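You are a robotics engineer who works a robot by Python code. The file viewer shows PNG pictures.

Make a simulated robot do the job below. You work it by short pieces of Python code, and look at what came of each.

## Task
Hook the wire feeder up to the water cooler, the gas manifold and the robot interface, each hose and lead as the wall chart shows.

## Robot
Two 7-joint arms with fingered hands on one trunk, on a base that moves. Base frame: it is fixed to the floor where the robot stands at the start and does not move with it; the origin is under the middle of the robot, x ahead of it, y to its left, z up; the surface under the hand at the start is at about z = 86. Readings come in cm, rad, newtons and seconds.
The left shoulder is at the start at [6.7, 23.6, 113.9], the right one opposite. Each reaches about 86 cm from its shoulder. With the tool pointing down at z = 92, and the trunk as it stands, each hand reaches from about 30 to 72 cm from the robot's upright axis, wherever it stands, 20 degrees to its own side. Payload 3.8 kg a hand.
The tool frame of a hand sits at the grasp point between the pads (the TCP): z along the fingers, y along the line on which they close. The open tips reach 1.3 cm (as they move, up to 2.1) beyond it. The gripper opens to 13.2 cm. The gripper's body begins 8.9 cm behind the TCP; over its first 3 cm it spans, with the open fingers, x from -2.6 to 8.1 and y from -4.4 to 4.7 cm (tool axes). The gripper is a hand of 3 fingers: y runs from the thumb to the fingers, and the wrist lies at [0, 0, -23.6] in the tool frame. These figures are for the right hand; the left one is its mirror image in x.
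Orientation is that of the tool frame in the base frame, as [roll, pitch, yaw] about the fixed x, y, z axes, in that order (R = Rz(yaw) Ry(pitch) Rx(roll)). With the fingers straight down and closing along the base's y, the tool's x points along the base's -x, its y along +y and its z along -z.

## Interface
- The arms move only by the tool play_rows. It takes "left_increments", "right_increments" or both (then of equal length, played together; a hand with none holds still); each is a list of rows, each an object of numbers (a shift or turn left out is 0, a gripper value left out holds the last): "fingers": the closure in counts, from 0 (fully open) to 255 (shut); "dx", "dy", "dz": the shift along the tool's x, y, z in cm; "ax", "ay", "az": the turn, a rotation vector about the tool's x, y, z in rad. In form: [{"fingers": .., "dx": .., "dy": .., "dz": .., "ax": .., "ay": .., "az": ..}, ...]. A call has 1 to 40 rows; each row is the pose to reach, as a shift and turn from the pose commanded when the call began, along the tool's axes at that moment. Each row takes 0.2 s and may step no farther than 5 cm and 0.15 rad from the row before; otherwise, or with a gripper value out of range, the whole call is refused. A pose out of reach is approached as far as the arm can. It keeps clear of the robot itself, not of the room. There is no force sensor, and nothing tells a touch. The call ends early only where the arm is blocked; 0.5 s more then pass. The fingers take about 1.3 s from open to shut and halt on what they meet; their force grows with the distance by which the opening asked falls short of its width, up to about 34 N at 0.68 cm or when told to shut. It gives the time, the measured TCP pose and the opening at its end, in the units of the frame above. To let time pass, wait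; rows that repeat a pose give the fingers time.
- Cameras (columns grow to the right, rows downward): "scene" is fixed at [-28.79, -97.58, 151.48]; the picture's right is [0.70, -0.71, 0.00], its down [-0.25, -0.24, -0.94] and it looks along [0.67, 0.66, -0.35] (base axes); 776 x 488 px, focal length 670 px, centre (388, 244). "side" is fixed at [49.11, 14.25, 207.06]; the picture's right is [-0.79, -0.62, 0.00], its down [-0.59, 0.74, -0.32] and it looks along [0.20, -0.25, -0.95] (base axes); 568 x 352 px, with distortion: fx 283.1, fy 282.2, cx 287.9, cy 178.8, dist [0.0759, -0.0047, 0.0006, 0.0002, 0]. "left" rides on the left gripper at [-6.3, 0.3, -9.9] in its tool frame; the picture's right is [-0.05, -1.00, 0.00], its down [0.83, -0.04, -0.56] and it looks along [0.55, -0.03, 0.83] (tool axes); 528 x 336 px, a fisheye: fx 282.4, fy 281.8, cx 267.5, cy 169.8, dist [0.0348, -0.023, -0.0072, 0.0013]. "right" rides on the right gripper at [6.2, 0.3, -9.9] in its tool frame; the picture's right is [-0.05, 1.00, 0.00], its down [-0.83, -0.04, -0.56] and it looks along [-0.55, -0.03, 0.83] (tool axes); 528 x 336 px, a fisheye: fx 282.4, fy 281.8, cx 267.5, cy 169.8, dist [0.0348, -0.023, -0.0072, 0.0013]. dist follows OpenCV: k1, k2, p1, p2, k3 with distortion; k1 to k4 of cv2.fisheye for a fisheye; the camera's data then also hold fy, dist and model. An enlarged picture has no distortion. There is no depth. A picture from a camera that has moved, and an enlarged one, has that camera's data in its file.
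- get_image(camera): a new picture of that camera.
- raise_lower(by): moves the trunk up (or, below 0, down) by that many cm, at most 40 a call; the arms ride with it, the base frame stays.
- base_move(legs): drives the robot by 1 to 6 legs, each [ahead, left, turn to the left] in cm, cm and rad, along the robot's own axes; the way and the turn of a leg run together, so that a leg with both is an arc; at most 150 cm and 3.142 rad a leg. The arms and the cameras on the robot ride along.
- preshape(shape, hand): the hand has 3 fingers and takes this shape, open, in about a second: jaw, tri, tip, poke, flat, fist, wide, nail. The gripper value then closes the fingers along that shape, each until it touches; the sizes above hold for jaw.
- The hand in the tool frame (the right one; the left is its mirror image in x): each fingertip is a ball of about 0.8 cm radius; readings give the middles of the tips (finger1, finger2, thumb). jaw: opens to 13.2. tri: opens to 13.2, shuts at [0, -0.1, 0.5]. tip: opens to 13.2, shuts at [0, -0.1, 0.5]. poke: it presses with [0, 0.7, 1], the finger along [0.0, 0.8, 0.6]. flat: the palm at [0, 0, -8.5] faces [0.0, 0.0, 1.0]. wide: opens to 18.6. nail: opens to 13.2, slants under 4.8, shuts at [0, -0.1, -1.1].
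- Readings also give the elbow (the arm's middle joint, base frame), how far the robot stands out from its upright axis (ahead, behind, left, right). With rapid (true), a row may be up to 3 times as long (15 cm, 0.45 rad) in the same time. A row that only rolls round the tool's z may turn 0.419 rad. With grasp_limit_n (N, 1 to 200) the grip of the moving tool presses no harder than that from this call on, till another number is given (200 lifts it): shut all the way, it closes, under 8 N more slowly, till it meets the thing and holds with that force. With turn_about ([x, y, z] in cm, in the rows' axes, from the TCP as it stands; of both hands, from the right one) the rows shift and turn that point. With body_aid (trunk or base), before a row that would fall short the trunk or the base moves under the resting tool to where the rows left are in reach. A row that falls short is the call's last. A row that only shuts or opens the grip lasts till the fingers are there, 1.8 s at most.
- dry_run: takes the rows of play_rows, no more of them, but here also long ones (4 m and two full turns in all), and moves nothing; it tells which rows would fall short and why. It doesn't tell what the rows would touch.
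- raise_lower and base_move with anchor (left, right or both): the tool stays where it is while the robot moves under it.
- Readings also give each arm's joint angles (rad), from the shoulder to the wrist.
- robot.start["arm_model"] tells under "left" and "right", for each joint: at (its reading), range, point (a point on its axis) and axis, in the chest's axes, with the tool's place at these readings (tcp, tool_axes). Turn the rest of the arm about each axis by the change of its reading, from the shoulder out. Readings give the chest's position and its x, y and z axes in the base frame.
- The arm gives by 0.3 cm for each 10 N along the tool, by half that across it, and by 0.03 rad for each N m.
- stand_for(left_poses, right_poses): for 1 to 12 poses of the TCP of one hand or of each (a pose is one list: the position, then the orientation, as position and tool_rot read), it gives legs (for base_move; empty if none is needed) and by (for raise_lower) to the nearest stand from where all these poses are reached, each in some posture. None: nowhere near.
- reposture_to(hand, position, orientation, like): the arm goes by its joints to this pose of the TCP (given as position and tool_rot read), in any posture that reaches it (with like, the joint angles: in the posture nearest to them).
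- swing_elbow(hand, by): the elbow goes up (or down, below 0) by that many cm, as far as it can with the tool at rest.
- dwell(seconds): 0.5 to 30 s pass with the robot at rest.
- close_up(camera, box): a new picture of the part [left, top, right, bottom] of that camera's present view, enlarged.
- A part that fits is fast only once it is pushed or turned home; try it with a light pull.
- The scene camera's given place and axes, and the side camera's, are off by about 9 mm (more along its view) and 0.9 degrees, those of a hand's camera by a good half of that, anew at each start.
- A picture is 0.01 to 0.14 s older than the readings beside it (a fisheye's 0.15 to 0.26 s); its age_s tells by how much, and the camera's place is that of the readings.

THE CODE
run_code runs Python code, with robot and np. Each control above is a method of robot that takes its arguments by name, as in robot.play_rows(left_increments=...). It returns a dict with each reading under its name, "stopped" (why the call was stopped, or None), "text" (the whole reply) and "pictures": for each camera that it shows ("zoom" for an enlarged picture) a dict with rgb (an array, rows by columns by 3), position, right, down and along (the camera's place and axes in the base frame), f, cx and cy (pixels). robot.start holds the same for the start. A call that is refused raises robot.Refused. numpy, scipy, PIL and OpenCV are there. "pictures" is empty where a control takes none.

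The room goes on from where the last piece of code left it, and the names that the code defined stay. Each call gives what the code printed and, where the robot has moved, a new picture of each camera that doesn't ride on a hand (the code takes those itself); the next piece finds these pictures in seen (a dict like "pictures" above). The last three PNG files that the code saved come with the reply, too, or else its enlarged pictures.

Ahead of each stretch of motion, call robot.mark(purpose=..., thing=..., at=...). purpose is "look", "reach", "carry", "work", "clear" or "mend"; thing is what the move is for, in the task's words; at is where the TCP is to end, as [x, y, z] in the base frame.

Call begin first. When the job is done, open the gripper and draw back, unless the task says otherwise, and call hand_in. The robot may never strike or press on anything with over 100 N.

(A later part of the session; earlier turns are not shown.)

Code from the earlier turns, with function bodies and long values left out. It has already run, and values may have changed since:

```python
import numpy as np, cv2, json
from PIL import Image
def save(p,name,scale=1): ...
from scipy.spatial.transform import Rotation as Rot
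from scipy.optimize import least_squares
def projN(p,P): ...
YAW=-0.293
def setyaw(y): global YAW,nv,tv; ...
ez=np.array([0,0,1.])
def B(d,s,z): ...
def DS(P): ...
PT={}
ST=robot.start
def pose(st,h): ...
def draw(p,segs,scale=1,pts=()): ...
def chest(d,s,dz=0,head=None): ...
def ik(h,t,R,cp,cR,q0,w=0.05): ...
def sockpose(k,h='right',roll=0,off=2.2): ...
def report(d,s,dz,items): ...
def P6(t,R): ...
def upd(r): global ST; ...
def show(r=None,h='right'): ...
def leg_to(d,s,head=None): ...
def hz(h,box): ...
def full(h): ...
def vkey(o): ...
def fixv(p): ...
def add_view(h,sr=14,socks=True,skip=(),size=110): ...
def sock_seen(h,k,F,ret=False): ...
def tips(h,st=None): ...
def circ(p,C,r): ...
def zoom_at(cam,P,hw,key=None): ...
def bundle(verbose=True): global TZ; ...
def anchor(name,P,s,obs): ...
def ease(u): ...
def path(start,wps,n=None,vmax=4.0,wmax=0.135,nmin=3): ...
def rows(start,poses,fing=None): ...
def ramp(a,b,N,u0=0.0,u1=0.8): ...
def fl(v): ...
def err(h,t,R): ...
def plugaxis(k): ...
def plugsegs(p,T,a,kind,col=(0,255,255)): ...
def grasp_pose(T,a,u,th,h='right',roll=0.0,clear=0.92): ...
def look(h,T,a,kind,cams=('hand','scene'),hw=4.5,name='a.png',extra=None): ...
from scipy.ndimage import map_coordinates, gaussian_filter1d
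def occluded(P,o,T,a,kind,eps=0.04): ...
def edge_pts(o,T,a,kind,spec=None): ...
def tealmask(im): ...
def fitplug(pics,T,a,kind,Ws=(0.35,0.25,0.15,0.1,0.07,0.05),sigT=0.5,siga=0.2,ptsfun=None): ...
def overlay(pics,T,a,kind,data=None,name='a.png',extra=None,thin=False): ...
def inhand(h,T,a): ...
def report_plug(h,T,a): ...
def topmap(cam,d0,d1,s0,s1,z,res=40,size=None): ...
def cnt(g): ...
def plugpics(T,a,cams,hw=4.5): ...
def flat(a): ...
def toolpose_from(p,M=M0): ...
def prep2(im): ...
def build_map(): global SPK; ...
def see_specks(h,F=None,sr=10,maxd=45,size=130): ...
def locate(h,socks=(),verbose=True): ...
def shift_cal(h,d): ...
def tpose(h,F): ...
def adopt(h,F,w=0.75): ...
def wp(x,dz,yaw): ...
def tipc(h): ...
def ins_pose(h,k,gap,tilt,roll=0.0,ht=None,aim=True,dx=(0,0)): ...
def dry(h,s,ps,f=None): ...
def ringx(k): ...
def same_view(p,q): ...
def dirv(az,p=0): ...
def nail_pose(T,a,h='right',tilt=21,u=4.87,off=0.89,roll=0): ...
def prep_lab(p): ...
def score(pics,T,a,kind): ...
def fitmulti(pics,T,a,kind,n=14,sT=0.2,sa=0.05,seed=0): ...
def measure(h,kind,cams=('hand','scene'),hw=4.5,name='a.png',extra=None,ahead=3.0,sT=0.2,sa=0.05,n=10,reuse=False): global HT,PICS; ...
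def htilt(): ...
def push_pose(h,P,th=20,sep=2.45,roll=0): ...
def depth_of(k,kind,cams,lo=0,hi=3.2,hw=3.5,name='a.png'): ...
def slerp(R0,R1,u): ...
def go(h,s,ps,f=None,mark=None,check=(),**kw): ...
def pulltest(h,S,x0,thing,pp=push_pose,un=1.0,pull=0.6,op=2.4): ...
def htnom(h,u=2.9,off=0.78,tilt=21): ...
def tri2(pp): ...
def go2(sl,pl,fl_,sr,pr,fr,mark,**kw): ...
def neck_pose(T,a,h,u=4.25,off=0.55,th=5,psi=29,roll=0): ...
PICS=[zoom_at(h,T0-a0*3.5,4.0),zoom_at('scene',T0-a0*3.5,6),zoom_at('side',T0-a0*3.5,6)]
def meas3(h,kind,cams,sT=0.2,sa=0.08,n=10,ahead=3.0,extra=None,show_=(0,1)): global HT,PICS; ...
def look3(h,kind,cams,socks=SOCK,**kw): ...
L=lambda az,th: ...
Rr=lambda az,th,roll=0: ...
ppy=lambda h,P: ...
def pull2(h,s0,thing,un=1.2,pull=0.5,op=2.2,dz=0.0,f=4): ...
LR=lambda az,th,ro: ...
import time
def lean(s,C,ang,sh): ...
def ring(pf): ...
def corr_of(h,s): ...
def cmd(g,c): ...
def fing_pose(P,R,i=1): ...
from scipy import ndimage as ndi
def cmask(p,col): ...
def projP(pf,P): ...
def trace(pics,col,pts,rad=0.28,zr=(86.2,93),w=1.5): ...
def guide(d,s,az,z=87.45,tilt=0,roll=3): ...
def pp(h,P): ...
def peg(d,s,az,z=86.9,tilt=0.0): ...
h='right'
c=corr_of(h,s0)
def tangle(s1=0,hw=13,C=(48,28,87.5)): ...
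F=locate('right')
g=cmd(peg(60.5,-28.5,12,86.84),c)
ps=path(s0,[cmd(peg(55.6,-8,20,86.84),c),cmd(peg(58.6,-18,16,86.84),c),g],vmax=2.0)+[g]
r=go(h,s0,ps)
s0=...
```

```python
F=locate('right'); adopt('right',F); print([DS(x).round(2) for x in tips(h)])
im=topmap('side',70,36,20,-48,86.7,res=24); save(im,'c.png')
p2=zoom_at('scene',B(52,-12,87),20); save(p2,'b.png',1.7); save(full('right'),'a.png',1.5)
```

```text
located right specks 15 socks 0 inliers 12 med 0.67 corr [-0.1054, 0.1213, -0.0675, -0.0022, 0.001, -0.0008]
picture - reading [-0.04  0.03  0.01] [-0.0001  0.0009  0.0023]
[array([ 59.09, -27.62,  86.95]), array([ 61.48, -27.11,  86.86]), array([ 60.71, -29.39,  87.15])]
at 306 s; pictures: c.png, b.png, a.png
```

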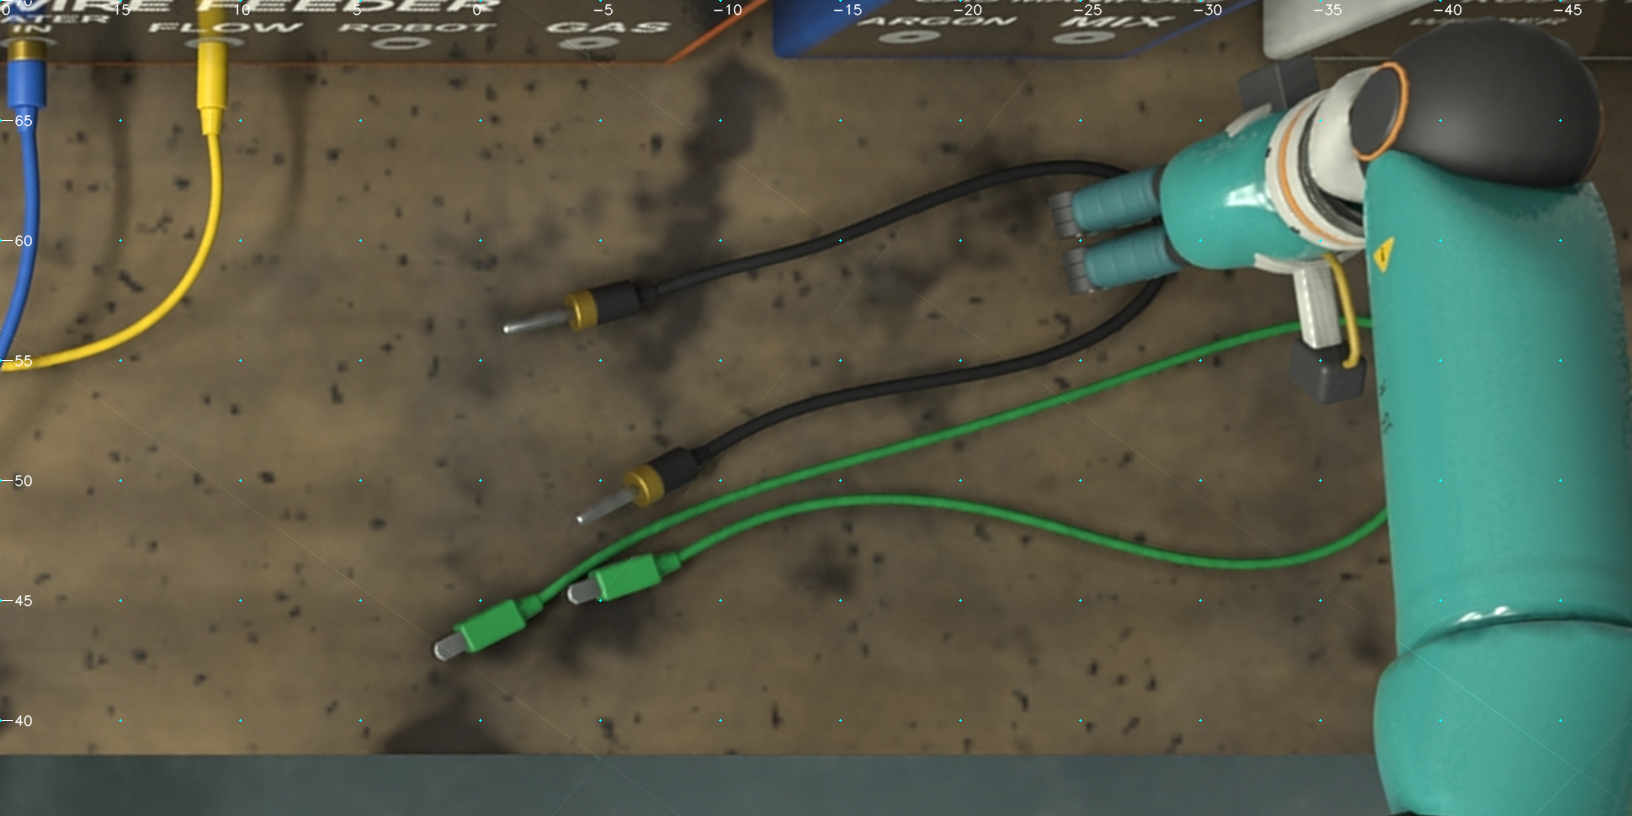

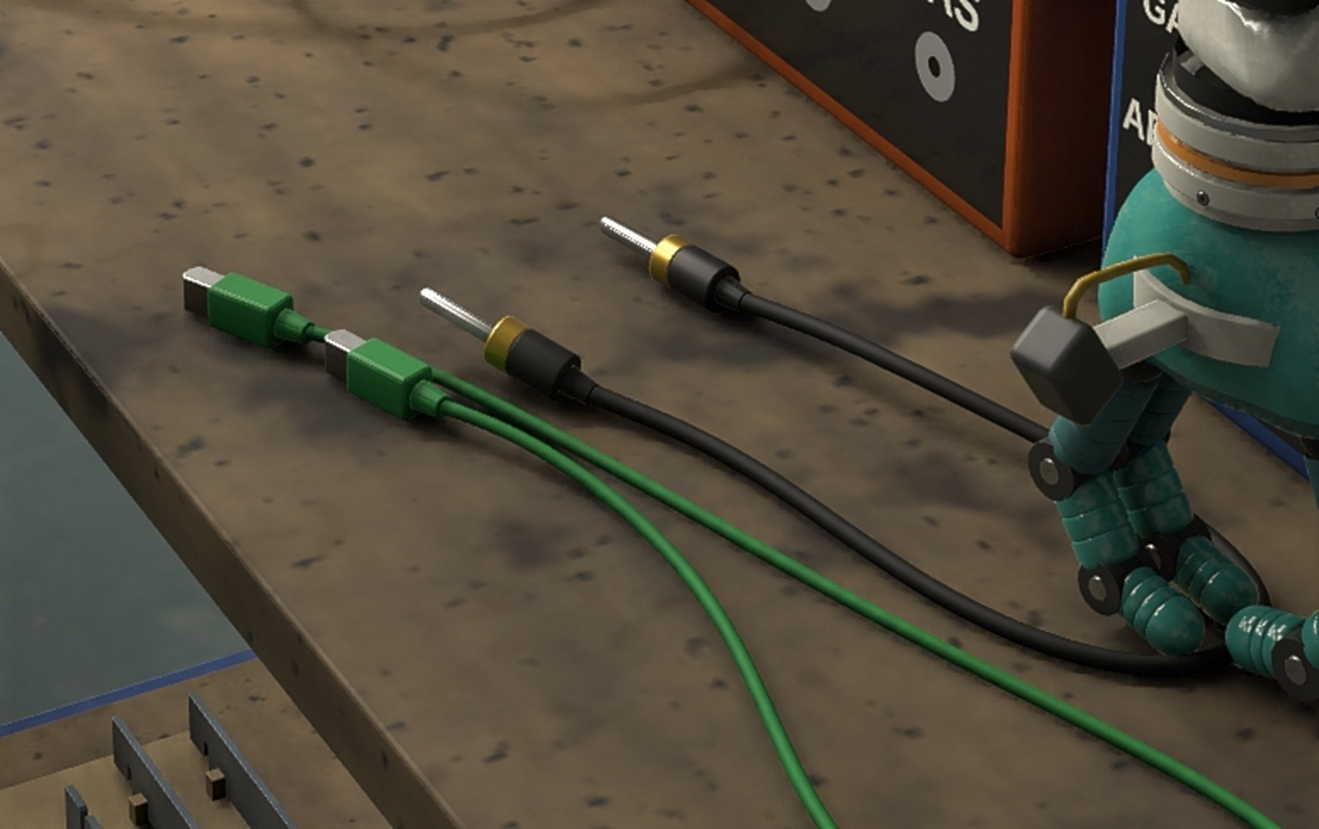

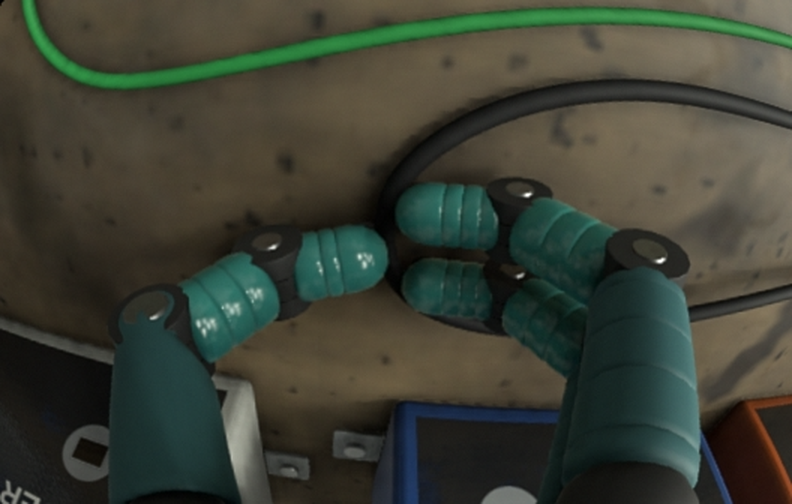

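```python
def gam(p,g=0.55,H=620):
    im=np.clip((p['rgb']/255.)**g*255,0,255).astype(np.uint8); return np.array(Image.fromarray(im).resize((im.shape[1]*H//im.shape[0],H),Image.LANCZOS))
p1=zoom_at('right',PT['R_WE'],1.8); p2=zoom_at('scene',PT['R_WE'],3); p3=zoom_at('scene',PT['F_RB'],3)
def cs(im,w=560): x=(im.shape[1]-w)//2; return im[:,x:x+w]
save(np.hstack([cs(gam(p1)),cs(gam(p2)),cs(gam(p3))]),'a.png')
p4=zoom_at('scene',B(44.7,-3,86.8),6); p5=zoom_at('side',B(44.7,-3,86.8),7)
save(np.hstack([cs(gam(p4,0.7),900),cs(gam(p5,0.7),780)]),'b.png')
```

```text
at 306 s; pictures: a.png, b.png
```

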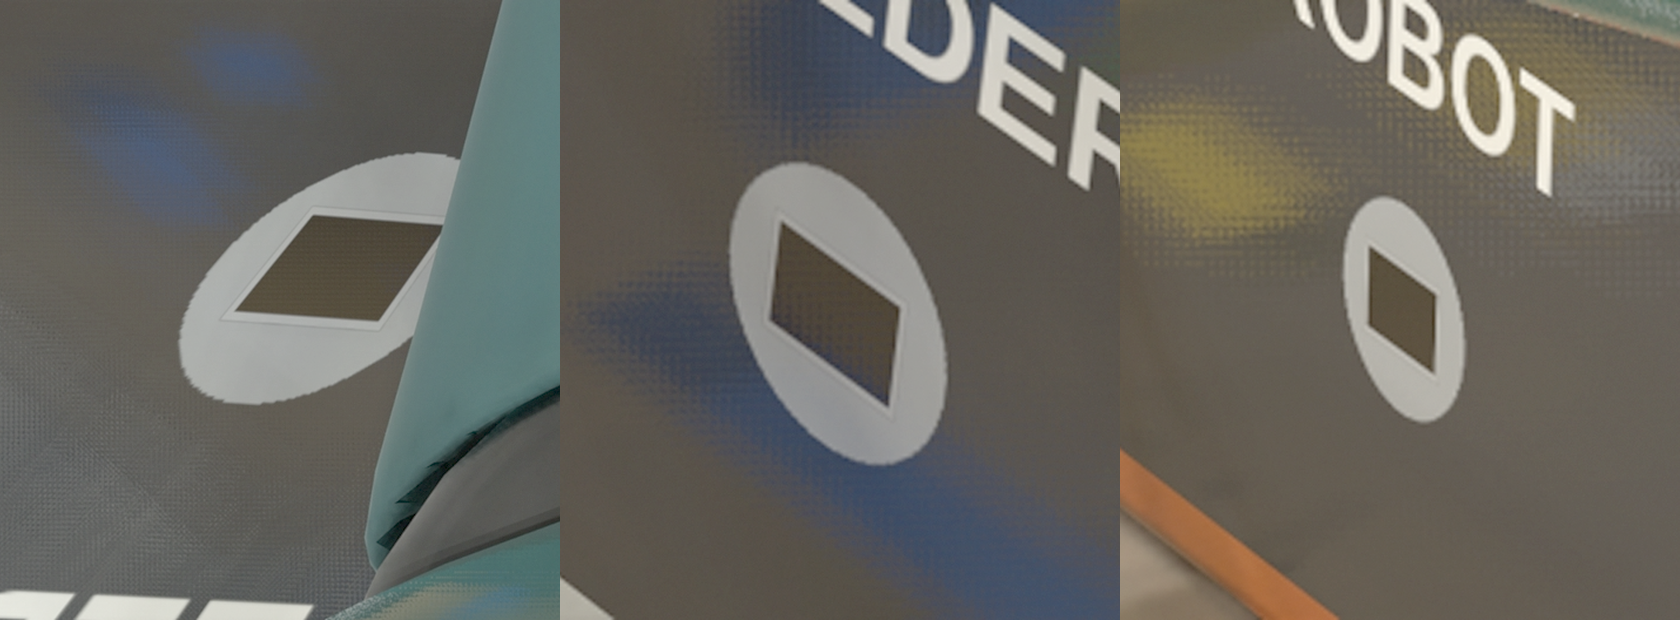

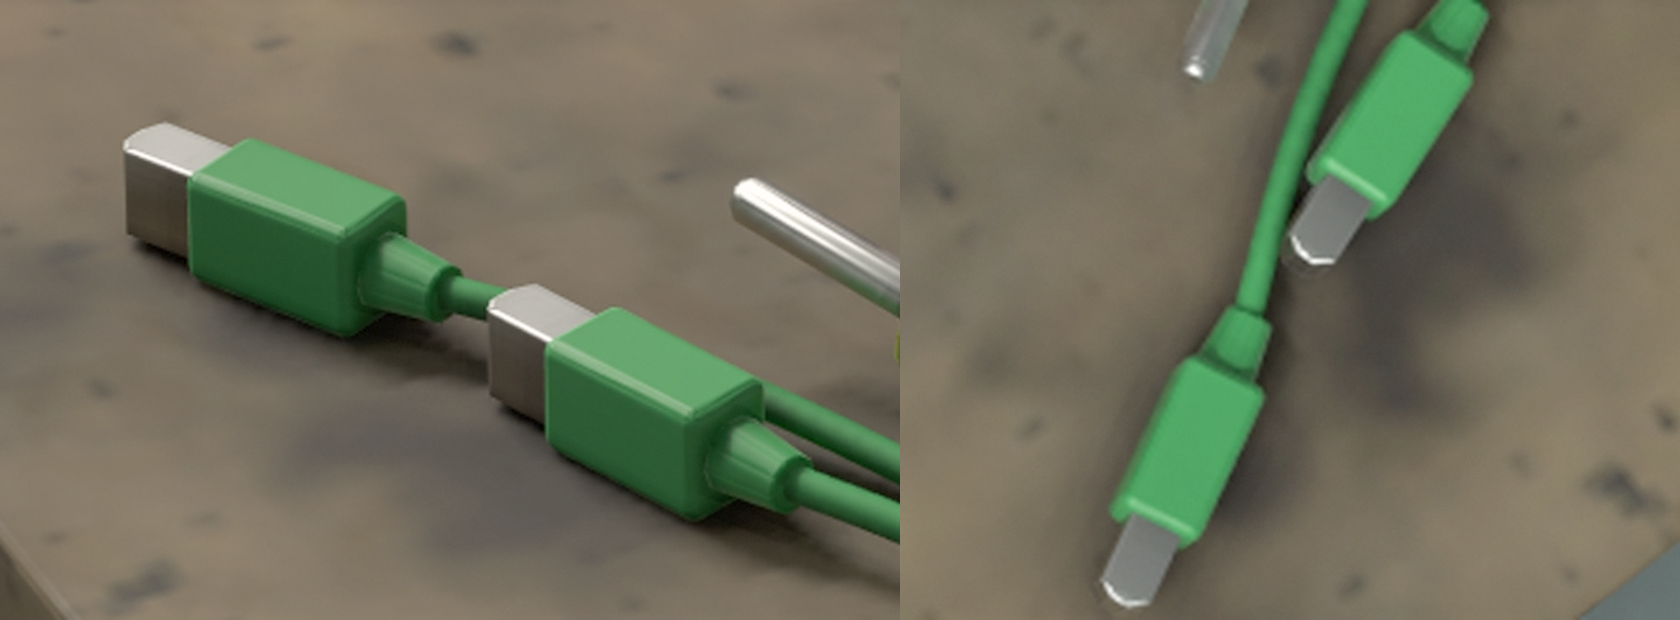

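```python
GD=dict(Ls=1.3,ws=1.17,ts=0.8,Lb=2.6,wb=1.5,tb=1.2,r=0.09,Lr=1.0,r0=0.5,r1=0.35)
def gboxes(D): return [(0.12,D['Ls']+0.05,D['ws']/2,D['ts']/2,0.01),(D['Ls'],D['Ls']+D['Lb'],D['wb']/2,D['tb']/2,D['r'])]
def gspec(o,T,G,D):
    "G columns: axis, wide, thin"
    ol=G.T@(o-T); ol=np.array([-ol[0],ol[1],ol[2]]); sp=[]
    for b,(u0,u1,hw,ht,r) in enumerate(gboxes(D)):
        c=np.array([(u0+u1)/2,0,0]); hs=np.array([(u1-u0)/2,hw,ht])
        for ax in range(3):
            i,j=[k for k in range(3) if k!=ax]
            for si in(1,-1):
                for sj in(1,-1):
                    vi=si*(ol-c)[i]>hs[i]; vj=sj*(ol-c)[j]>hs[j]
                    if not(vi or vj): continue
                    if b==0 and ax!=0 and si==1: continue
                    sil=vi!=vj
                    if b==1 and not sil: continue
                    n=max(3,int(2*hs[ax]/0.13))
                    for t in np.linspace(-1,1,n+2)[1:-1]*(0.92 if b else 1): sp.append((b,ax,i,j,si,sj,t,sil))
    for t in np.linspace(0.15,0.9,6):
        for sg in(1,-1): sp.append((2,0,0,0,sg,0,t,1))
    return np.array(sp,float)
def gpts(o,T,G,D,sp):
    M=G*[-1,1,1]; ol=M.T@(o-T); P=np.zeros((len(sp),3)); tan=np.zeros((len(sp),3)); bx=np.array(gboxes(D)+[(0,0,0,0,0)])
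    b=sp[:,0].astype(int); ax,i,j=sp[:,1:4].T.astype(int); k=np.arange(len(sp)); u0,u1,hw,ht,r=bx[b].T
    hs=np.stack([(u1-u0)/2-r,hw-r,ht-r],1); P[:,0]=(u0+u1)/2; out=np.zeros_like(P)
    P[k,ax]+=sp[:,6]*hs[k,ax]; P[k,i]+=sp[:,4]*hs[k,i]; P[k,j]+=sp[:,5]*hs[k,j]; tan[k,ax]=1; out[k,i]=sp[:,4]; out[k,j]+=sp[:,5]
    m=b==2; P[m]=0; P[m,0]=D['Ls']+D['Lb']+sp[m,6]*D['Lr']; r=r.copy(); r[m]=D['r0']+(D['r1']-D['r0'])*sp[m,6]
    n=np.cross(tan,ol-P); n/=np.linalg.norm(n,axis=1)[:,None]; sg=np.where(m,sp[:,4],np.sign((n*out).sum(1))); P=P+n*(sg*r)[:,None]
    return T+P@M.T,tan@M.T
def gocc(P,o,T,G,D,eps=0.05):
    lam=np.linspace(0.06,5,90); d=o-P; d/=np.linalg.norm(d,axis=1)[:,None]; X=(P[:,None]+d[:,None]*lam[None,:,None]-T)@(G*[-1,1,1]); occ=np.zeros(len(P),bool)
    for u0,u1,hw,ht,r in gboxes(D): occ|=((X[...,0]>u0+eps)&(X[...,0]<u1-eps)&(np.abs(X[...,1])<hw-eps)&(np.abs(X[...,2])<ht-eps)).any(1)
    ue=D['Ls']+D['Lb']; rr=np.hypot(X[...,1],X[...,2]); occ|=((X[...,0]>ue)&(rr<np.maximum(0.25,D['r0']-0.06+(D['r1']-D['r0'])*(X[...,0]-ue)))).any(1)
    return occ
def gprep(p):
    if 'gl' not in p:
        im=(255*(p['rgb']/255.)**0.7).astype(np.uint8); lab=cv2.GaussianBlur(cv2.cvtColor(im,cv2.COLOR_RGB2LAB).astype(np.float32),(0,0),1.0)
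        x=p['rgb'].astype(float); r,g,b=x[...,0],x[...,1],x[...,2]
        teal=(g>r*1.25+4)&(b>g*0.68); teal=ndi.binary_dilation(ndi.binary_opening(teal,iterations=3),iterations=3)
        p['gl']=(lab,teal)
    return p['gl']
def gmeas(p,pf,T,G,D):
    lab,tm=gprep(p); o=pf['position']; sp=gspec(o,T,G,D); P,tan=gpts(o,T,G,D,sp); uv=projN(pf,P); tt=projN(pf,P+0.01*tan)-uv; tt/=np.linalg.norm(tt,axis=1)[:,None]+1e-9; nn=tt[:,::-1]*[1,-1]; H,W=tm.shape
    ok=~gocc(P,o,T,G,D)&(uv[:,0]>3)&(uv[:,0]<W-4)&(uv[:,1]>3)&(uv[:,1]<H-4); ok[ok]&=~tm[uv[ok,1].astype(int),uv[ok,0].astype(int)]
    return lab,sp[ok],uv[ok],nn[ok]
def samp(lab,q): return np.stack([map_coordinates(lab[...,c],[q[...,1],q[...,0]],order=1,mode='nearest') for c in range(3)],-1)
def gscore(pics,T,G,D=None):
    D=D or GD; tot=0
    for p in pics:
        lab,sp,uv,nn=gmeas(p,fixv(p),T,G,D); d=samp(lab,uv+2*nn)-samp(lab,uv-2*nn); d[:,0]*=np.where(sp[:,0]==0,0.6,0.25); tot+=np.tanh(np.linalg.norm(d,axis=1)/10).sum()
    return tot
def gfit(pics,T,G,Ws=(0.25,0.15,0.1,0.07,0.05),free=(),sigT=0.5,siga=0.25):
    D=dict(GD); pfs=[fixv(p) for p in pics]; T0,G0=T.copy(),G.copy()
    for W in Ws:
        data=[]
        for p,pf in zip(pics,pfs):
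            lab,sp,uv,nn=gmeas(p,pf,T,G,D)
            if len(sp)==0: continue
            sc=np.linalg.norm(projN(pf,T+0.1*np.array(pf['right']))-projN(pf,T))*10; s=np.arange(-W*sc-1,W*sc+1.01,0.5)
            g=np.gradient(samp(lab,uv[:,None]+nn[:,None]*s[None,:,None]),axis=1); wl=np.where(sp[:,0]==0,0.3,0.03)[:,None]
            g=np.sqrt(np.minimum(g[...,0]**2,12)*wl+g[...,1]**2+g[...,2]**2)*np.exp(-0.5*(s/(W*sc))**2); j=g.argmax(1); ok=(g.max(1)>0.25)&(j>0)&(j<len(s)-1)
            data.append((pf,sp[ok],uv[ok]+nn[ok]*s[j[ok]][:,None],nn[ok],sc))
        def unp(x):
            G1=Rot.from_rotvec(x[3:6]).as_matrix()@G; C=T-G[:,0]*2.5+x[:3]; D1=dict(D); D1.update({k:D[k]+v for k,v in zip(free,x[6:])}); return C+G1[:,0]*2.5,G1,D1
        def res(x):
            T1,G1,D1=unp(x)
            return np.concatenate([((projN(pf,gpts(pf['position'],T1,G1,D1,sp)[0])-tg)*nn).sum(1)/sc/(W/4+0.005) for pf,sp,tg,nn,sc in data if len(sp)]+[(T1-T0)/sigT,Rot.from_matrix(G1@G0.T).as_rotvec()/siga,x[6:]/0.1])
        r=least_squares(res,np.zeros(6+len(free)),loss='cauchy',x_scale=[1,1,1,.4,.4,.6]+[1]*len(free),max_nfev=12); T,G,D=unp(r.x)
    return T,G,D
def gmulti(pics,T,G,n=6,sT=0.2,sa=0.06,N=150):
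    rg=np.random.default_rng(0); c=[]
    for i in range(N):
        G1=Rot.from_rotvec(rg.normal(0,sa,3)*(i>0)).as_matrix()@G; T1=T-G[:,0]*2.5+G1[:,0]*2.5+rg.normal(0,sT,3)*(i>0); c.append((gscore(pics,T1,G1),T1,G1))
    c=[c[0]]+sorted(c[1:],key=lambda x:-x[0])[:n]; out=[]
    for _,T1,G1 in c:
        T1,G1,_=gfit(pics,T1,G1); out.append((gscore(pics,T1,G1),T1,G1))
    out.sort(key=lambda x:-x[0]); print('scores',[round(o[0]) for o in out[:5]],'spread',[round(float(np.linalg.norm(o[1]-out[0][1])),2) for o in out[:5]]); return out[0][1],out[0][2]
def GR(az,pitch=0,roll=0):
    "roll 0: broad face down; 90: on the narrow side"
    a=dirv(az,pitch); l=np.cross(ez,a); l/=np.linalg.norm(l); w=Rot.from_rotvec(a*np.radians(roll)).apply(l); return np.stack([a,w,np.cross(a,w)],1)
def gang(G):
    v=DS(G[:,0]); l=np.cross(ez,G[:,0]); l/=np.linalg.norm(l); u=np.cross(G[:,0],l)
    return np.degrees([np.arctan2(v[1],v[0]),np.arcsin(v[2]),np.arctan2(G[:,1]@u,G[:,1]@l)]).round(1)
def gover(pics,T,G,name='a.png',extra=None,D=None):
    D=D or GD; ims=[]
    for p in pics:
        pf=fixv(p); o=pf['position']; P,_=gpts(o,T,G,D,gspec(o,T,G,D)); P=P[~gocc(P,o,T,G,D)]
        im=draw(pf,(extra(pf) if extra else []),760/p['rgb'].shape[0],[(x,(255,0,255)) for x in P])
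        if im.shape[1]>800: x0=(im.shape[1]-800)//2; im=im[:,x0:x0+800]
        ims.append(im[:759])
    im=Image.fromarray(np.hstack(ims))
    if im.width>1690: im=im.resize((1690,im.height*1690//im.width),Image.LANCZOS)
    im.save(name)
GP={}
t0=time.time()
for k,T,G in (('g2',B(42.9,1.9,86.73),GR(116,0,90)),('g1',B(45.2,-3.65,86.73),GR(105,0,90))):
    pics=[zoom_at(c,T-G[:,0]*2.5,5) for c in('scene','side')]
    T,G=gmulti(pics,T,G); T,G,D=gfit(pics,T,G,Ws=(0.12,0.08,0.06),free=('Ls','Lb','ws','ts','wb','tb','r0','r1'))
    print(k,DS(T).round(2),gang(G),{k:round(v,2) for k,v in D.items()},time.time()-t0); gover(pics,T,G,k+'.png',D=D); GP[k]=(T,G)
```

```text
scores [226, 226, 225, 225, 224] spread [0.0, 0.01, 0.02, 0.01, 0.02]
g2 [42.79  1.89 86.72] [ 1.162e+02 -1.000e-01  8.900e+01] {'Ls': np.float64(1.3), 'ws': np.float64(1.19), 'ts': np.float64(0.8), 'Lb': np.float64(2.49), 'wb': np.float64(1.42), 'tb': np.float64(1.27), 'r': 0.09, 'Lr': 1.0, 'r0': np.float64(0.48), 'r1': np.float64(0.36)} 7.400261878967285
scores [238, 238, 237, 237, 237] spread [0.0, 0.02, 0.02, 0.01, 0.02]
g1 [45.16 -3.63 86.73] [108.3  -0.3  89.2] {'Ls': np.float64(1.3), 'ws': np.float64(1.18), 'ts': np.float64(0.81), 'Lb': np.float64(2.58), 'wb': np.float64(1.41), 'tb': np.float64(1.25), 'r': 0.09, 'Lr': 1.0, 'r0': np.float64(0.47), 'r1': np.float64(0.36)} 16.108071088790894
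at 306 s; pictures: g2.png, g1.png
```

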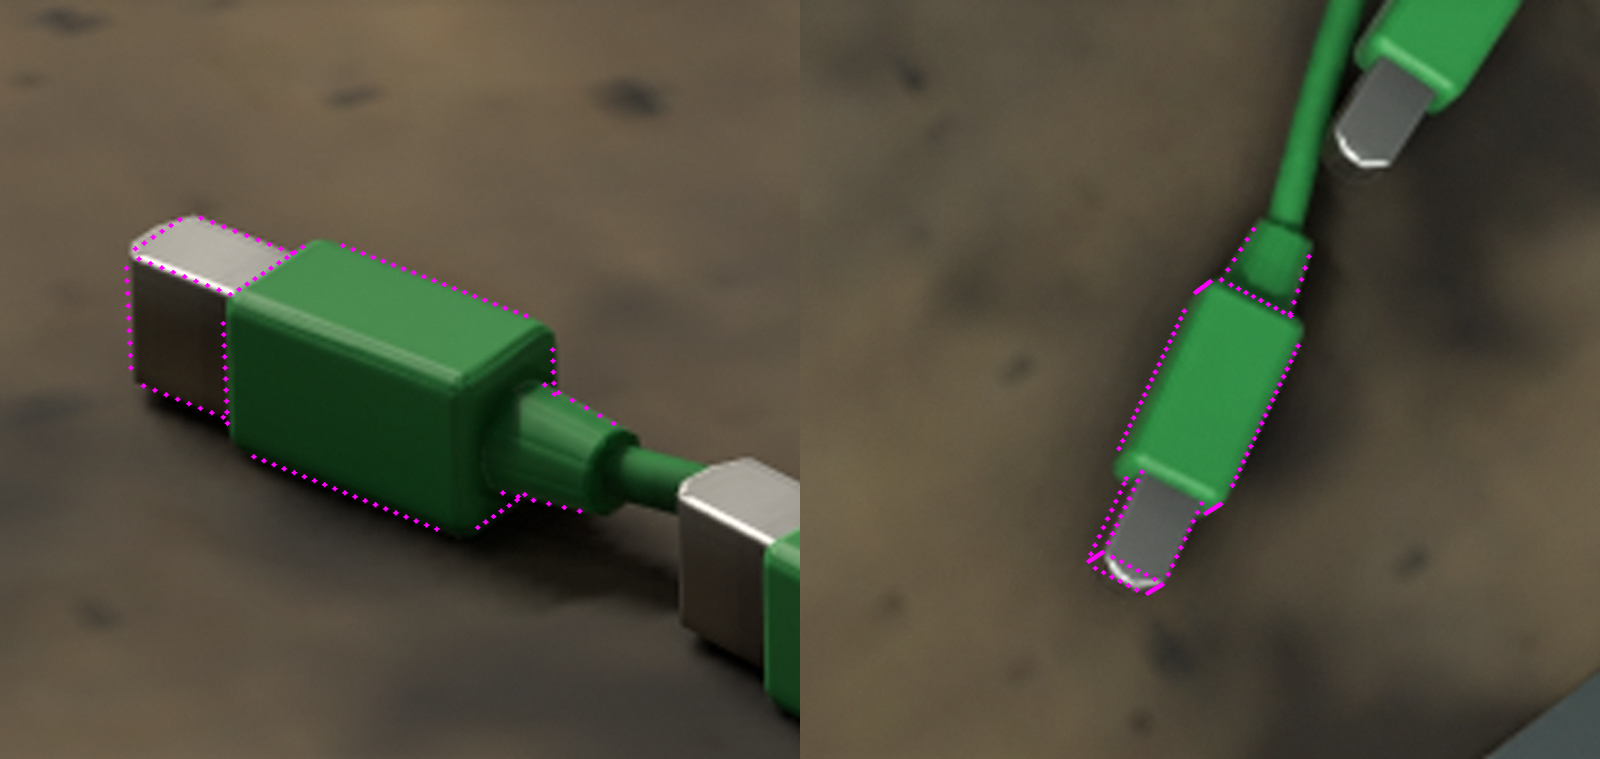

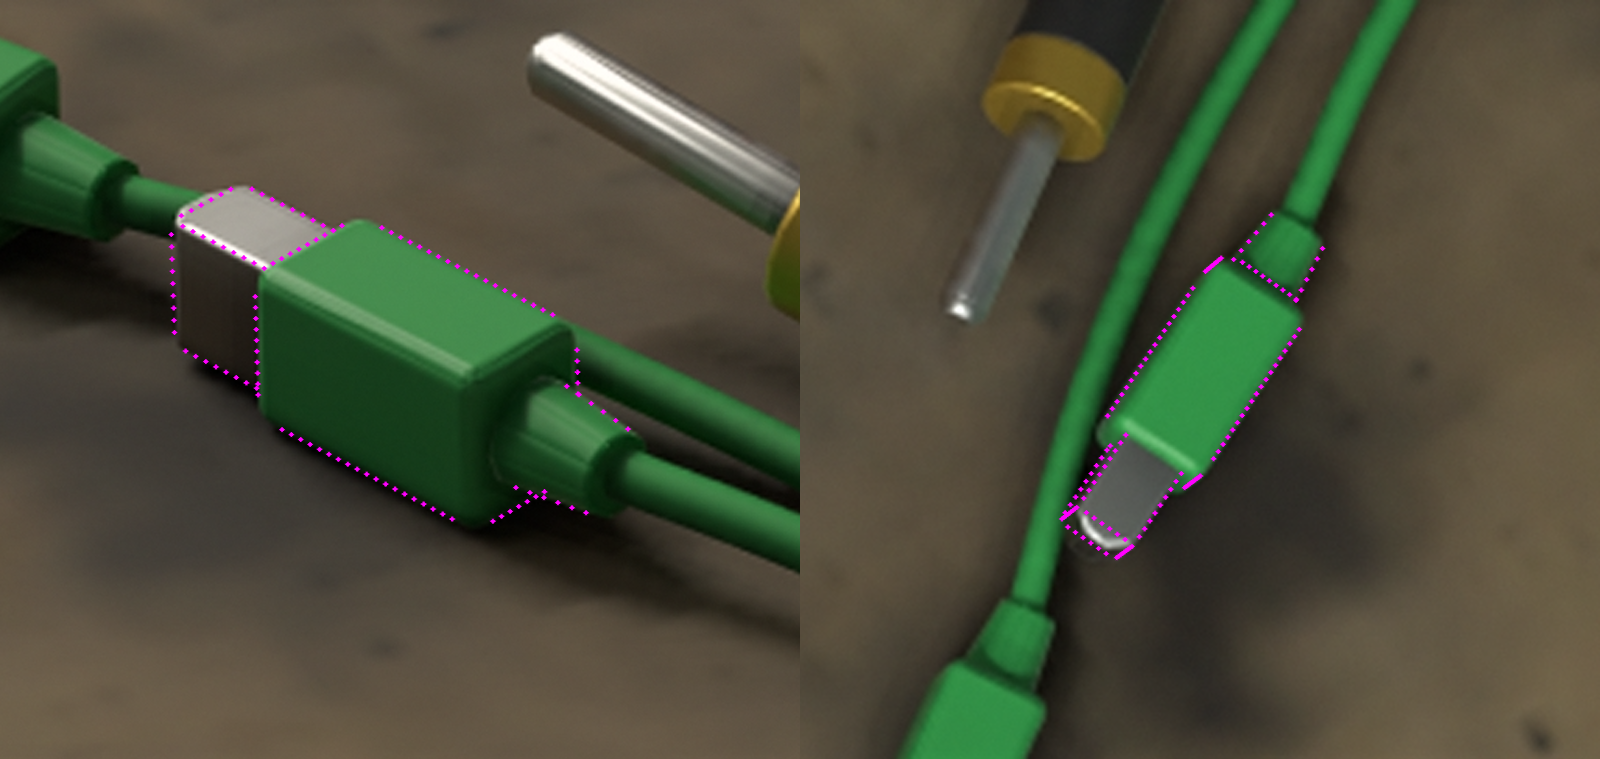

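```python
GD.update(wb=1.45,tb=1.26,r=0.12,Lb=2.58,r0=0.48,r1=0.36,ws=1.18)
def handpts(h,t,R,gap):
    sx=1 if h=='right' else -1; yt=gap/2+0.91; out=[]
    for x,sy in((1.2,1),(-1.2,1),(0,-1)):
        ch=[(yt,-1.13,0.8),(yt+2.1,-1.73,0.98),(yt+3.7,-4.73,1.18),(3.7,-9.5,1.1)]
        for (y0,z0,r0),(y1,z1,r1) in zip(ch[:-1],ch[1:]):
            for u in np.linspace(0,1,7): out.append((x*sx,sy*(y0+u*(y1-y0)),z0+u*(z1-z0),r0+u*(r1-r0) if y0!=yt else (0.8 if u<0.7 else r1)))
    for y in(-1.9,0,1.9): out.append((0,y,-11,3.1))
    out+=[(0,0,-15.5,3.7),(0,0,-19.5,3.7),(0,0,-23.6,4.6),(6.5*sx,0.3,-10.5,2.0),(4.3*sx,0.3,-11.5,1.2)]
    o=np.array(out); return t+o[:,:3]@R.T,o[:,3]
def hdist(A,Bb):
    D=np.linalg.norm(A[0][:,None]-Bb[0][None],axis=2)-A[1][:,None]-Bb[1][None]; i,j=np.unravel_index(D.argmin(),D.shape); return round(D.min(),2),int(i),int(j)
def box_grip(T,a,up,h,tilt,u,off,rev=False):
    "hand over the plug along up, thumb u behind the tip and off above the axis; rev: the hand faces the cable"
    f=-a if rev else a; th=np.radians(tilt); x=-f*np.cos(th)-up*np.sin(th); z=f*np.sin(th)-up*np.cos(th)
    if h=='left': x=-x
    R=np.stack([x,np.cross(z,x),z],1); return T-a*u+up*off-R@np.array([0,-0.03,-1.16]),R
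def upv(a,roll): 
    l=np.cross(ez,a); l/=np.linalg.norm(l); return Rot.from_rotvec(a*np.radians(roll)).apply(np.cross(a,l))
a=dirv(15,0); T=B(55,-5,94)
for uL,tL,uR,tR in((1.65,5,3.45,14),(1.65,5,3.45,20),(1.65,8,3.5,17),(1.55,5,3.55,20)):
    gl=box_grip(T,a,upv(a,-45),'left',tL,uL,0.3,True); gr=box_grip(T,a,upv(a,45),'right',tR,uR,-0.08)
    print(uL,tL,uR,tR,'closed',hdist(handpts('left',*gl,0.9),handpts('right',*gr,1.1)),'right open',min(hdist(handpts('left',*gl,0.9),handpts('right',gr[0]-gr[1][:,2]*x,gr[1],2.2)) for x in np.arange(0,6,0.3)),'left open',min(hdist(handpts('left',gl[0]-gl[1][:,2]*x,gl[1],1.9),handpts('right',*gr,1.1)) for x in np.arange(0,6,0.3)))
ql=np.array(ST['left_joint angles']); qr=np.array([2.2,1.3,-2.1,1.8,-1.2,1.0,1.5])
for bs in(-4,1,6):
    cp,cR=chest(9,bs); print('base',bs)
    for nm,hh,g,q0 in(('pick g2','left',box_grip(GP['g2'][0],GP['g2'][1][:,0],ez,'left',5,1.65,0.3,True),ql),('ho L','left',gl,ql),('ho R','right',gr,qr),('R_WE','right',box_grip(PT['R_WE']+nv*2,nv,ez,'right',18,3.5,0),qr),('F_RB','right',box_grip(PT['F_RB']+nv*2,nv,ez,'right',18,3.5,0),qr)):
        q,e,m,el=ik(hh,*g,cp,cR,q0); print('  ',nm,'e %.1f m %.2f'%(e,m),q.round(2),el.round(0))
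```

```text
1.65 5 3.45 14 closed (np.float64(-0.21), 57, 36) right open (np.float64(-0.2), 58, 34) left open (np.float64(-0.49), 42, 30)
1.65 5 3.45 20 closed (np.float64(0.13), 42, 21) right open (np.float64(0.17), 51, 21) left open (np.float64(-0.38), 42, 29)
1.65 8 3.5 17 closed (np.float64(0.17), 42, 21) right open (np.float64(0.12), 51, 21) left open (np.float64(-0.22), 42, 29)
1.55 5 3.55 20 closed (np.float64(0.21), 42, 21) right open (np.float64(0.35), 51, 21) left open (np.float64(-0.19), 42, 29)
base -4
   pick g2 e 0.0 m 0.28 [ 1.84  0.86 -1.5   2.24 -1.7   1.29  2.25] [ 46.  31. 116.]
   ho L e 0.0 m 0.46 [ 1.47  1.03 -1.08  2.06 -1.6   0.83 -0.06] [ 41.  39. 109.]
   ho R e 0.0 m 0.34 [ 0.89  0.63 -0.34  2.18 -1.91  1.43  2.59] [ 34. -42.  91.]
   R_WE e 0.0 m 0.69 [ 1.71  1.43 -1.46  1.73 -1.65  1.1   2.31] [ 34. -53. 119.]
   F_RB e 0.0 m 0.16 [ 2.37  0.28 -2.13  1.25 -1.12  0.88  2.84] [ 44. -18. 126.]
base 1
   pick g2 e 0.0 m 0.39 [ 1.89  0.7  -1.52  2.12 -1.68  1.28  2.3 ] [ 47.  31. 116.]
   ho L e 0.0 m 0.52 [ 1.57  0.9  -1.17  2.   -1.68  0.8   0.07] [ 44.  40. 110.]
   ho R e 0.0 m 0.29 [ 2.02  1.36 -1.91  2.22 -1.17  0.26  2.34] [ 36. -46. 123.]
   R_WE e 0.0 m 0.84 [ 1.7   1.5  -1.49  1.66 -1.58  1.06  2.16] [ 33. -50. 119.]
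   F_RB e 0.0 m 0.12 [ 2.36  0.43 -2.11  1.41 -1.24  0.86  2.88] [ 45. -17. 128.]
base 6
   pick g2 e 0.0 m 0.52 [ 1.95  0.55 -1.53  1.99 -1.64  1.26  2.33] [ 48.  31. 117.]
   ho L e 0.0 m 0.60 [ 1.66  0.77 -1.24  1.91 -1.74  0.78  0.17] [ 46.  40. 111.]
   ho R e 0.0 m 0.30 [ 1.77  1.53 -1.65  2.21 -1.02  0.42  2.09] [ 32. -45. 120.]
   R_WE e 0.0 m 0.94 [ 1.66  1.55 -1.49  1.57 -1.51  1.03  1.99] [ 31. -46. 119.]
   F_RB e 0.0 m 0.20 [ 1.64  0.59 -1.07  1.54 -2.05  1.61  2.8 ] [ 47. -23. 109.]
at 306 s; pictures: none, as the robot has not moved
```

```python
h='right'
g=(B(52,-22,99),Rr(15,20,25))
ps=[s0]+path(s0,[(s0[0]+ez*3,s0[1]),g])
r=go(h,s0,ps,[cnt(2.2)]*len(ps),mark=('clear','black hose'),grasp_limit_n=25)
if r:
    robot.mark(purpose='reach',thing='green lead',at=fl(B(44,1,87)))
    r=upd(robot.base_move(legs=[leg_to(9,2)],anchor='right')); print(r['stopped'],DS([*ST['robot x, y, heading'][:2],0]),ST['robot x, y, heading'][2]-YAW); show(r,'right'); show(r,'left')
```

```text
t=308.8 right stopped: None DS [ 51.86 -21.83  99.07] gap 2.11 q [ 2.04  1.99 -1.87  1.51 -0.75  1.28  1.15] elbow [ 18. -27. 123.] tips [[1.18, 1.87, -1.04], [-1.13, 1.88, -1.08], [-0.06, -2.06, -1.2]]
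([-0.14, 0.17, 0.07], [0.0018, 0.0004, 0.0069])
None [8.39302128 1.7556178  0.        ] 0.0010802108606359218
t=314.5 right stopped: None DS [ 51.88 -22.14  99.02] gap 2.11 q [ 2.09  1.8  -1.75  2.19 -1.1   0.88  2.04] elbow [ 23. -51. 124.] tips [[1.18, 1.87, -1.04], [-1.13, 1.88, -1.08], [-0.06, -2.06, -1.2]]
t=314.5 left stopped: None DS [57.44 36.15 98.11] gap 2.14 q [ 1.43  1.62 -1.    1.65 -1.04  1.38  0.46] elbow [ 28.  55. 119.] tips [[-1.23, 1.81, -1.11], [1.18, 1.89, -1.08], [-0.02, -2.05, -1.17]]
at 315 s; pictures: scene, side
```

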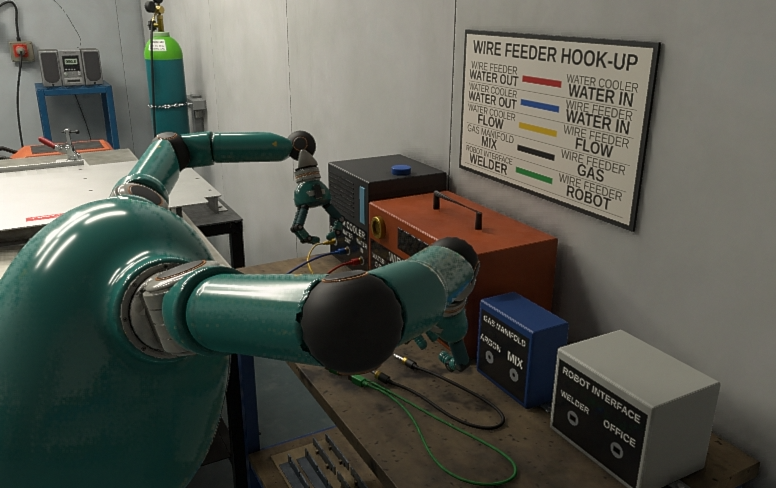

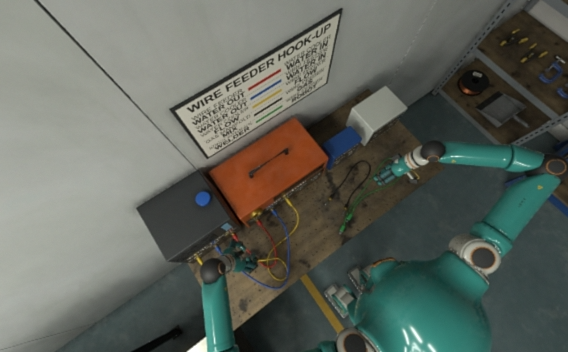

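```python
h='left'; s0=pose(ST,h)
T,G=GP['g2']; a=flat(G[:,0])
g=box_grip(T+ez*2.3,a,ez,h,6,1.62,0.33,True)
ps=path(s0,[(B(49,14,95),LR(-72,14,0)),g])+[g]*2; print(len(ps))
r=go(h,s0,ps,[cnt(2.0)]*len(ps),mark=('reach','green lead: first plug',g[0]-ez*2.3),check=[(g[0]-ez*2.3,g[1])],grasp_limit_n=25)
if r: s0=g
```

```text
16
t=317.9 left stopped: None DS [43.64  0.17 87.94] gap 2.14 q [ 1.76  0.66 -1.31  2.11 -1.71  1.46  2.28] elbow [ 47.  32. 112.] tips [[-1.15, 1.84, -1.06], [1.29, 1.86, -1.14], [0.0, -1.99, -1.25]]
([0.11, -0.14, -0.25], [-0.0009, -0.0011, -0.0006])
at 318 s; pictures: scene, side
```

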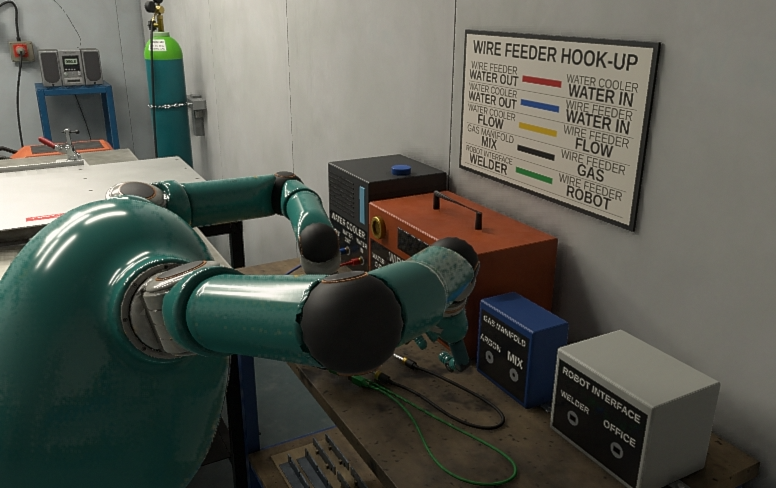

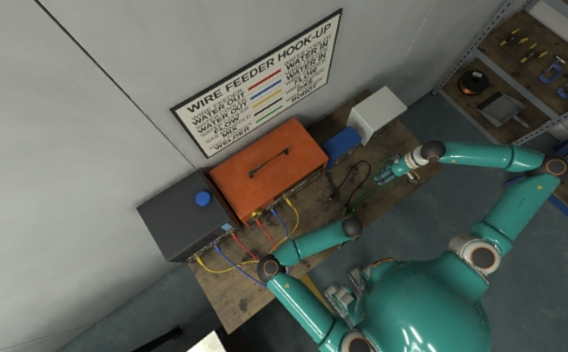

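```python
def grep(h,T,G):
    t,R=pose(ST,h); a=G[:,0]; up=-R[:,2]+(R[:,2]@a)*a; up/=np.linalg.norm(up); lat=np.cross(up,a); lat*=np.sign(lat@R[:,1])
    k=1 if abs(G[:,1]@lat)>abs(G[:,2]@lat) else 2; w=G[:,k]*np.sign(G[:,k]@lat)
    print('tip',DS(T).round(2),'az,pitch,roll',gang(G),'|',h,'on',['','narrow','broad'][k],'faces: tilt %.1f yaw %.1f skew %.1f'%(np.degrees(np.arcsin(R[:,2]@a)),np.degrees(np.arcsin(R[:,1]@a)),np.degrees(np.arcsin(w@up))))
    print('   '+'   '.join('u %.2f lat %.2f above %.2f'%((T-x)@a,(x-T)@lat,(x-T)@up) for x in tips(h)))
def ghand(h,T,G): t,R=pose(ST,h); return R.T@(T-t),R.T@G
def gworld(h,ht,s=None): t,R=s or pose(ST,h); return t+R@ht[0],R@ht[1]
def glook(T,G,cams,hands=(),extra=None,sT=0.15,sa=0.05,n=5,loc=True,ht=None,socks=()):
    global PICS
    if loc:
        for c in dict.fromkeys(list(hands)+[c for c in cams if c in('left','right')]):
            F=locate(c,socks=socks,verbose=False)
            if c in hands: adopt(c,F)
    if ht: T,G=gworld(*ht)
    PICS=[]
    for c in cams:
        try: PICS.append(zoom_at(c,T-G[:,0]*2.2,5.5 if c in('scene','side') else 3.8))
        except Exception as e: print(c,'no view')
    T,G=gmulti(PICS,T,G,n,sT,sa)
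    for hh in hands: grep(hh,T,G)
    gover(PICS,T,G,extra=extra); return T,G
T,G=glook(T,G,['left','side','right'],['left'],tipc('left'))
```

```text
picture - reading [-0.18  0.02 -0.02] [0.0014 0.001  0.0006]
scores [191, 191, 191, 191, 189] spread [0.0, 0.0, 0.01, 0.0, 0.03]
tip [42.77  1.99 86.71] az,pitch,roll [ 1.163e+02 -1.000e-01  9.050e+01] | left on broad faces: tilt -5.9 yaw 0.2 skew 0.5
   u 0.68 lat 1.98 above 2.15   u 3.09 lat 2.01 above 2.48   u 1.81 lat -1.84 above 2.46
at 318 s; pictures: a.png
```

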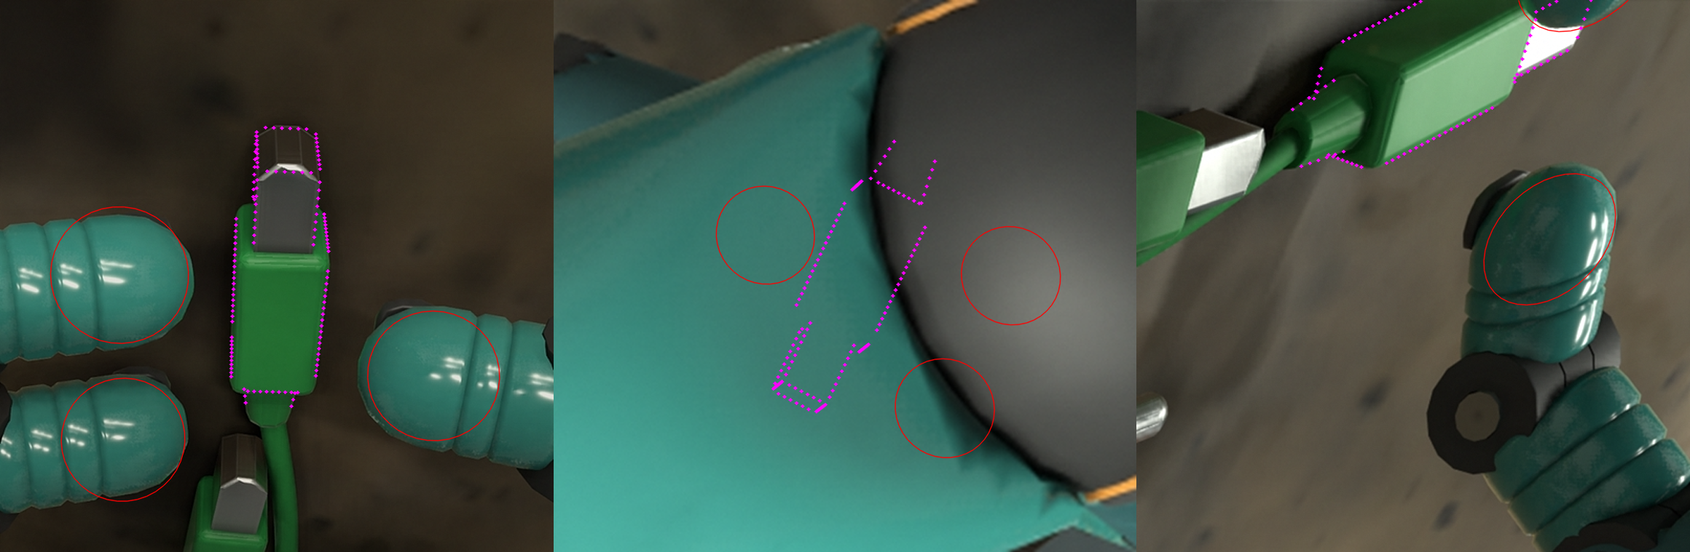

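```python
h='left'; c=corr_of(h,s0); a=flat(G[:,0])
g=cmd(box_grip(T,a,upv(a,2.0),h,5,1.68,0.27,True),c); print(DS(g[0]-s0[0]).round(2))
ps=path(s0,[g],n=4)+[g]
r=go(h,s0,ps,mark=('reach','green lead: first plug')); s0=g
r=go(h,s0,[g],[255],grasp_limit_n=8)
```

```text
[ 0.01  0.17 -2.1 ]
t=319.1 left stopped: None DS [43.6   0.54 85.86] gap 2.14 q [ 1.72  0.66 -1.33  2.08 -1.72  1.44  2.24] elbow [ 47.  32. 111.] tips [[-1.15, 1.84, -1.06], [1.29, 1.86, -1.14], [0.0, -1.99, -1.25]]
([0.07, 0.05, -0.23], [-0.0023, 0.0022, -0.0049])
t=320.2 left stopped: None DS [43.62  0.52 85.9 ] gap 0.92 q [ 1.72  0.66 -1.33  2.08 -1.72  1.44  2.24] elbow [ 47.  32. 111.] tips [[-1.24, 1.02, -1.1], [1.22, 1.22, -1.11], [-0.07, -1.36, -1.27]]
([0.08, 0.04, -0.19], [-0.0041, 0.0013, -0.0039])
at 320 s; pictures: scene, side
```

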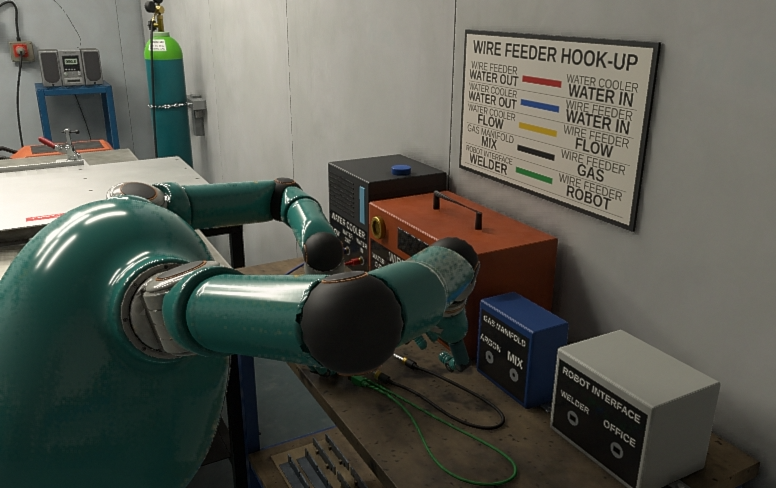

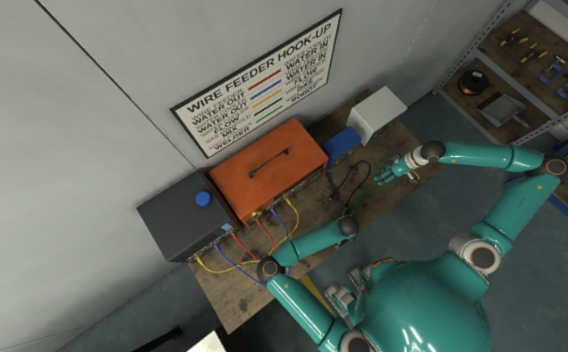

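```python
T,G=glook(T,G,['left','right'],['left'],tipc('left')); HG=ghand('left',T,G)
def hold_pose(ht,T,G): R=G@ht[1].T; return T-R@ht[0],R
# plug rolled -45 (wrist of the left hand to the left)
def near_G(Gref,G):
    return G if Gref[:,1]@G[:,1]>0 else G*[1,-1,-1]
r0=gang(G)[2]; print(r0)
for az,Tho in ((20,B(54,-6,94)),(30,B(53,-5,94))):
    Gho=GR(az,0,r0-45); gl=hold_pose(HG,Tho,Gho)
    mid=hold_pose(HG,B(47,1,91.5),GR(80,0,r0-15))
    ps=path(s0,[(s0[0]+ez*1.5,s0[1]),mid,gl],vmax=3,wmax=0.11)
    gr=box_grip(Tho,Gho[:,0],upv(Gho[:,0],45),'right',20,3.55,-0.08)
    sr=pose(ST,'right'); pr=path(sr,[(gr[0]-gr[1][:,2]*5,gr[1]),gr],n=12)
    N=len(ps); d=robot.dry_run(left_increments=rows(s0,ps+[gl]*12),right_increments=rows(sr,[sr]*N+pr)); print(az,N,d['text'][:500])
```

```text
picture - reading [-0.2  -0.1   0.02] [-0.0003  0.0001 -0.0011]
scores [152, 152, 152, 151, 151] spread [0.0, 0.0, 0.01, 0.0, 0.0]
tip [42.89  2.04 86.72] az,pitch,roll [115.   -0.2  91.4] | left on broad faces: tilt -4.9 yaw -1.2 skew -0.7
   u 0.38 lat 1.16 above 0.17   u 2.83 lat 1.31 above 0.39   u 1.48 lat -1.24 above 0.44
91.4
20 23 every row is in reach
left fingertips at the last pose, as now bent (base frame): [[49.7, -19.9, 93.2], [47.3, -19.8, 93.3], [48.7, -21.5, 95.1]]
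right fingertips at the last pose, as now bent (base frame): [[45.4, -19.3, 94.9], [47.7, -19.7, 95.5], [46.7, -22.3, 92.5]]
30 21 every row is in reach
left fingertips at the last pose, as now bent (base frame): [[48.9, -18.7, 93.2], [46.5, -19.1, 93.3], [48.2, -20.5, 95.1]]
right fingertips at the last pose, as now bent (base frame): [[44.6, -18.9, 95.0], [46.9, -18.9, 95.5], [46.4, -21.6, 92.6]]
at 320 s; pictures: scene, side, a.png
```

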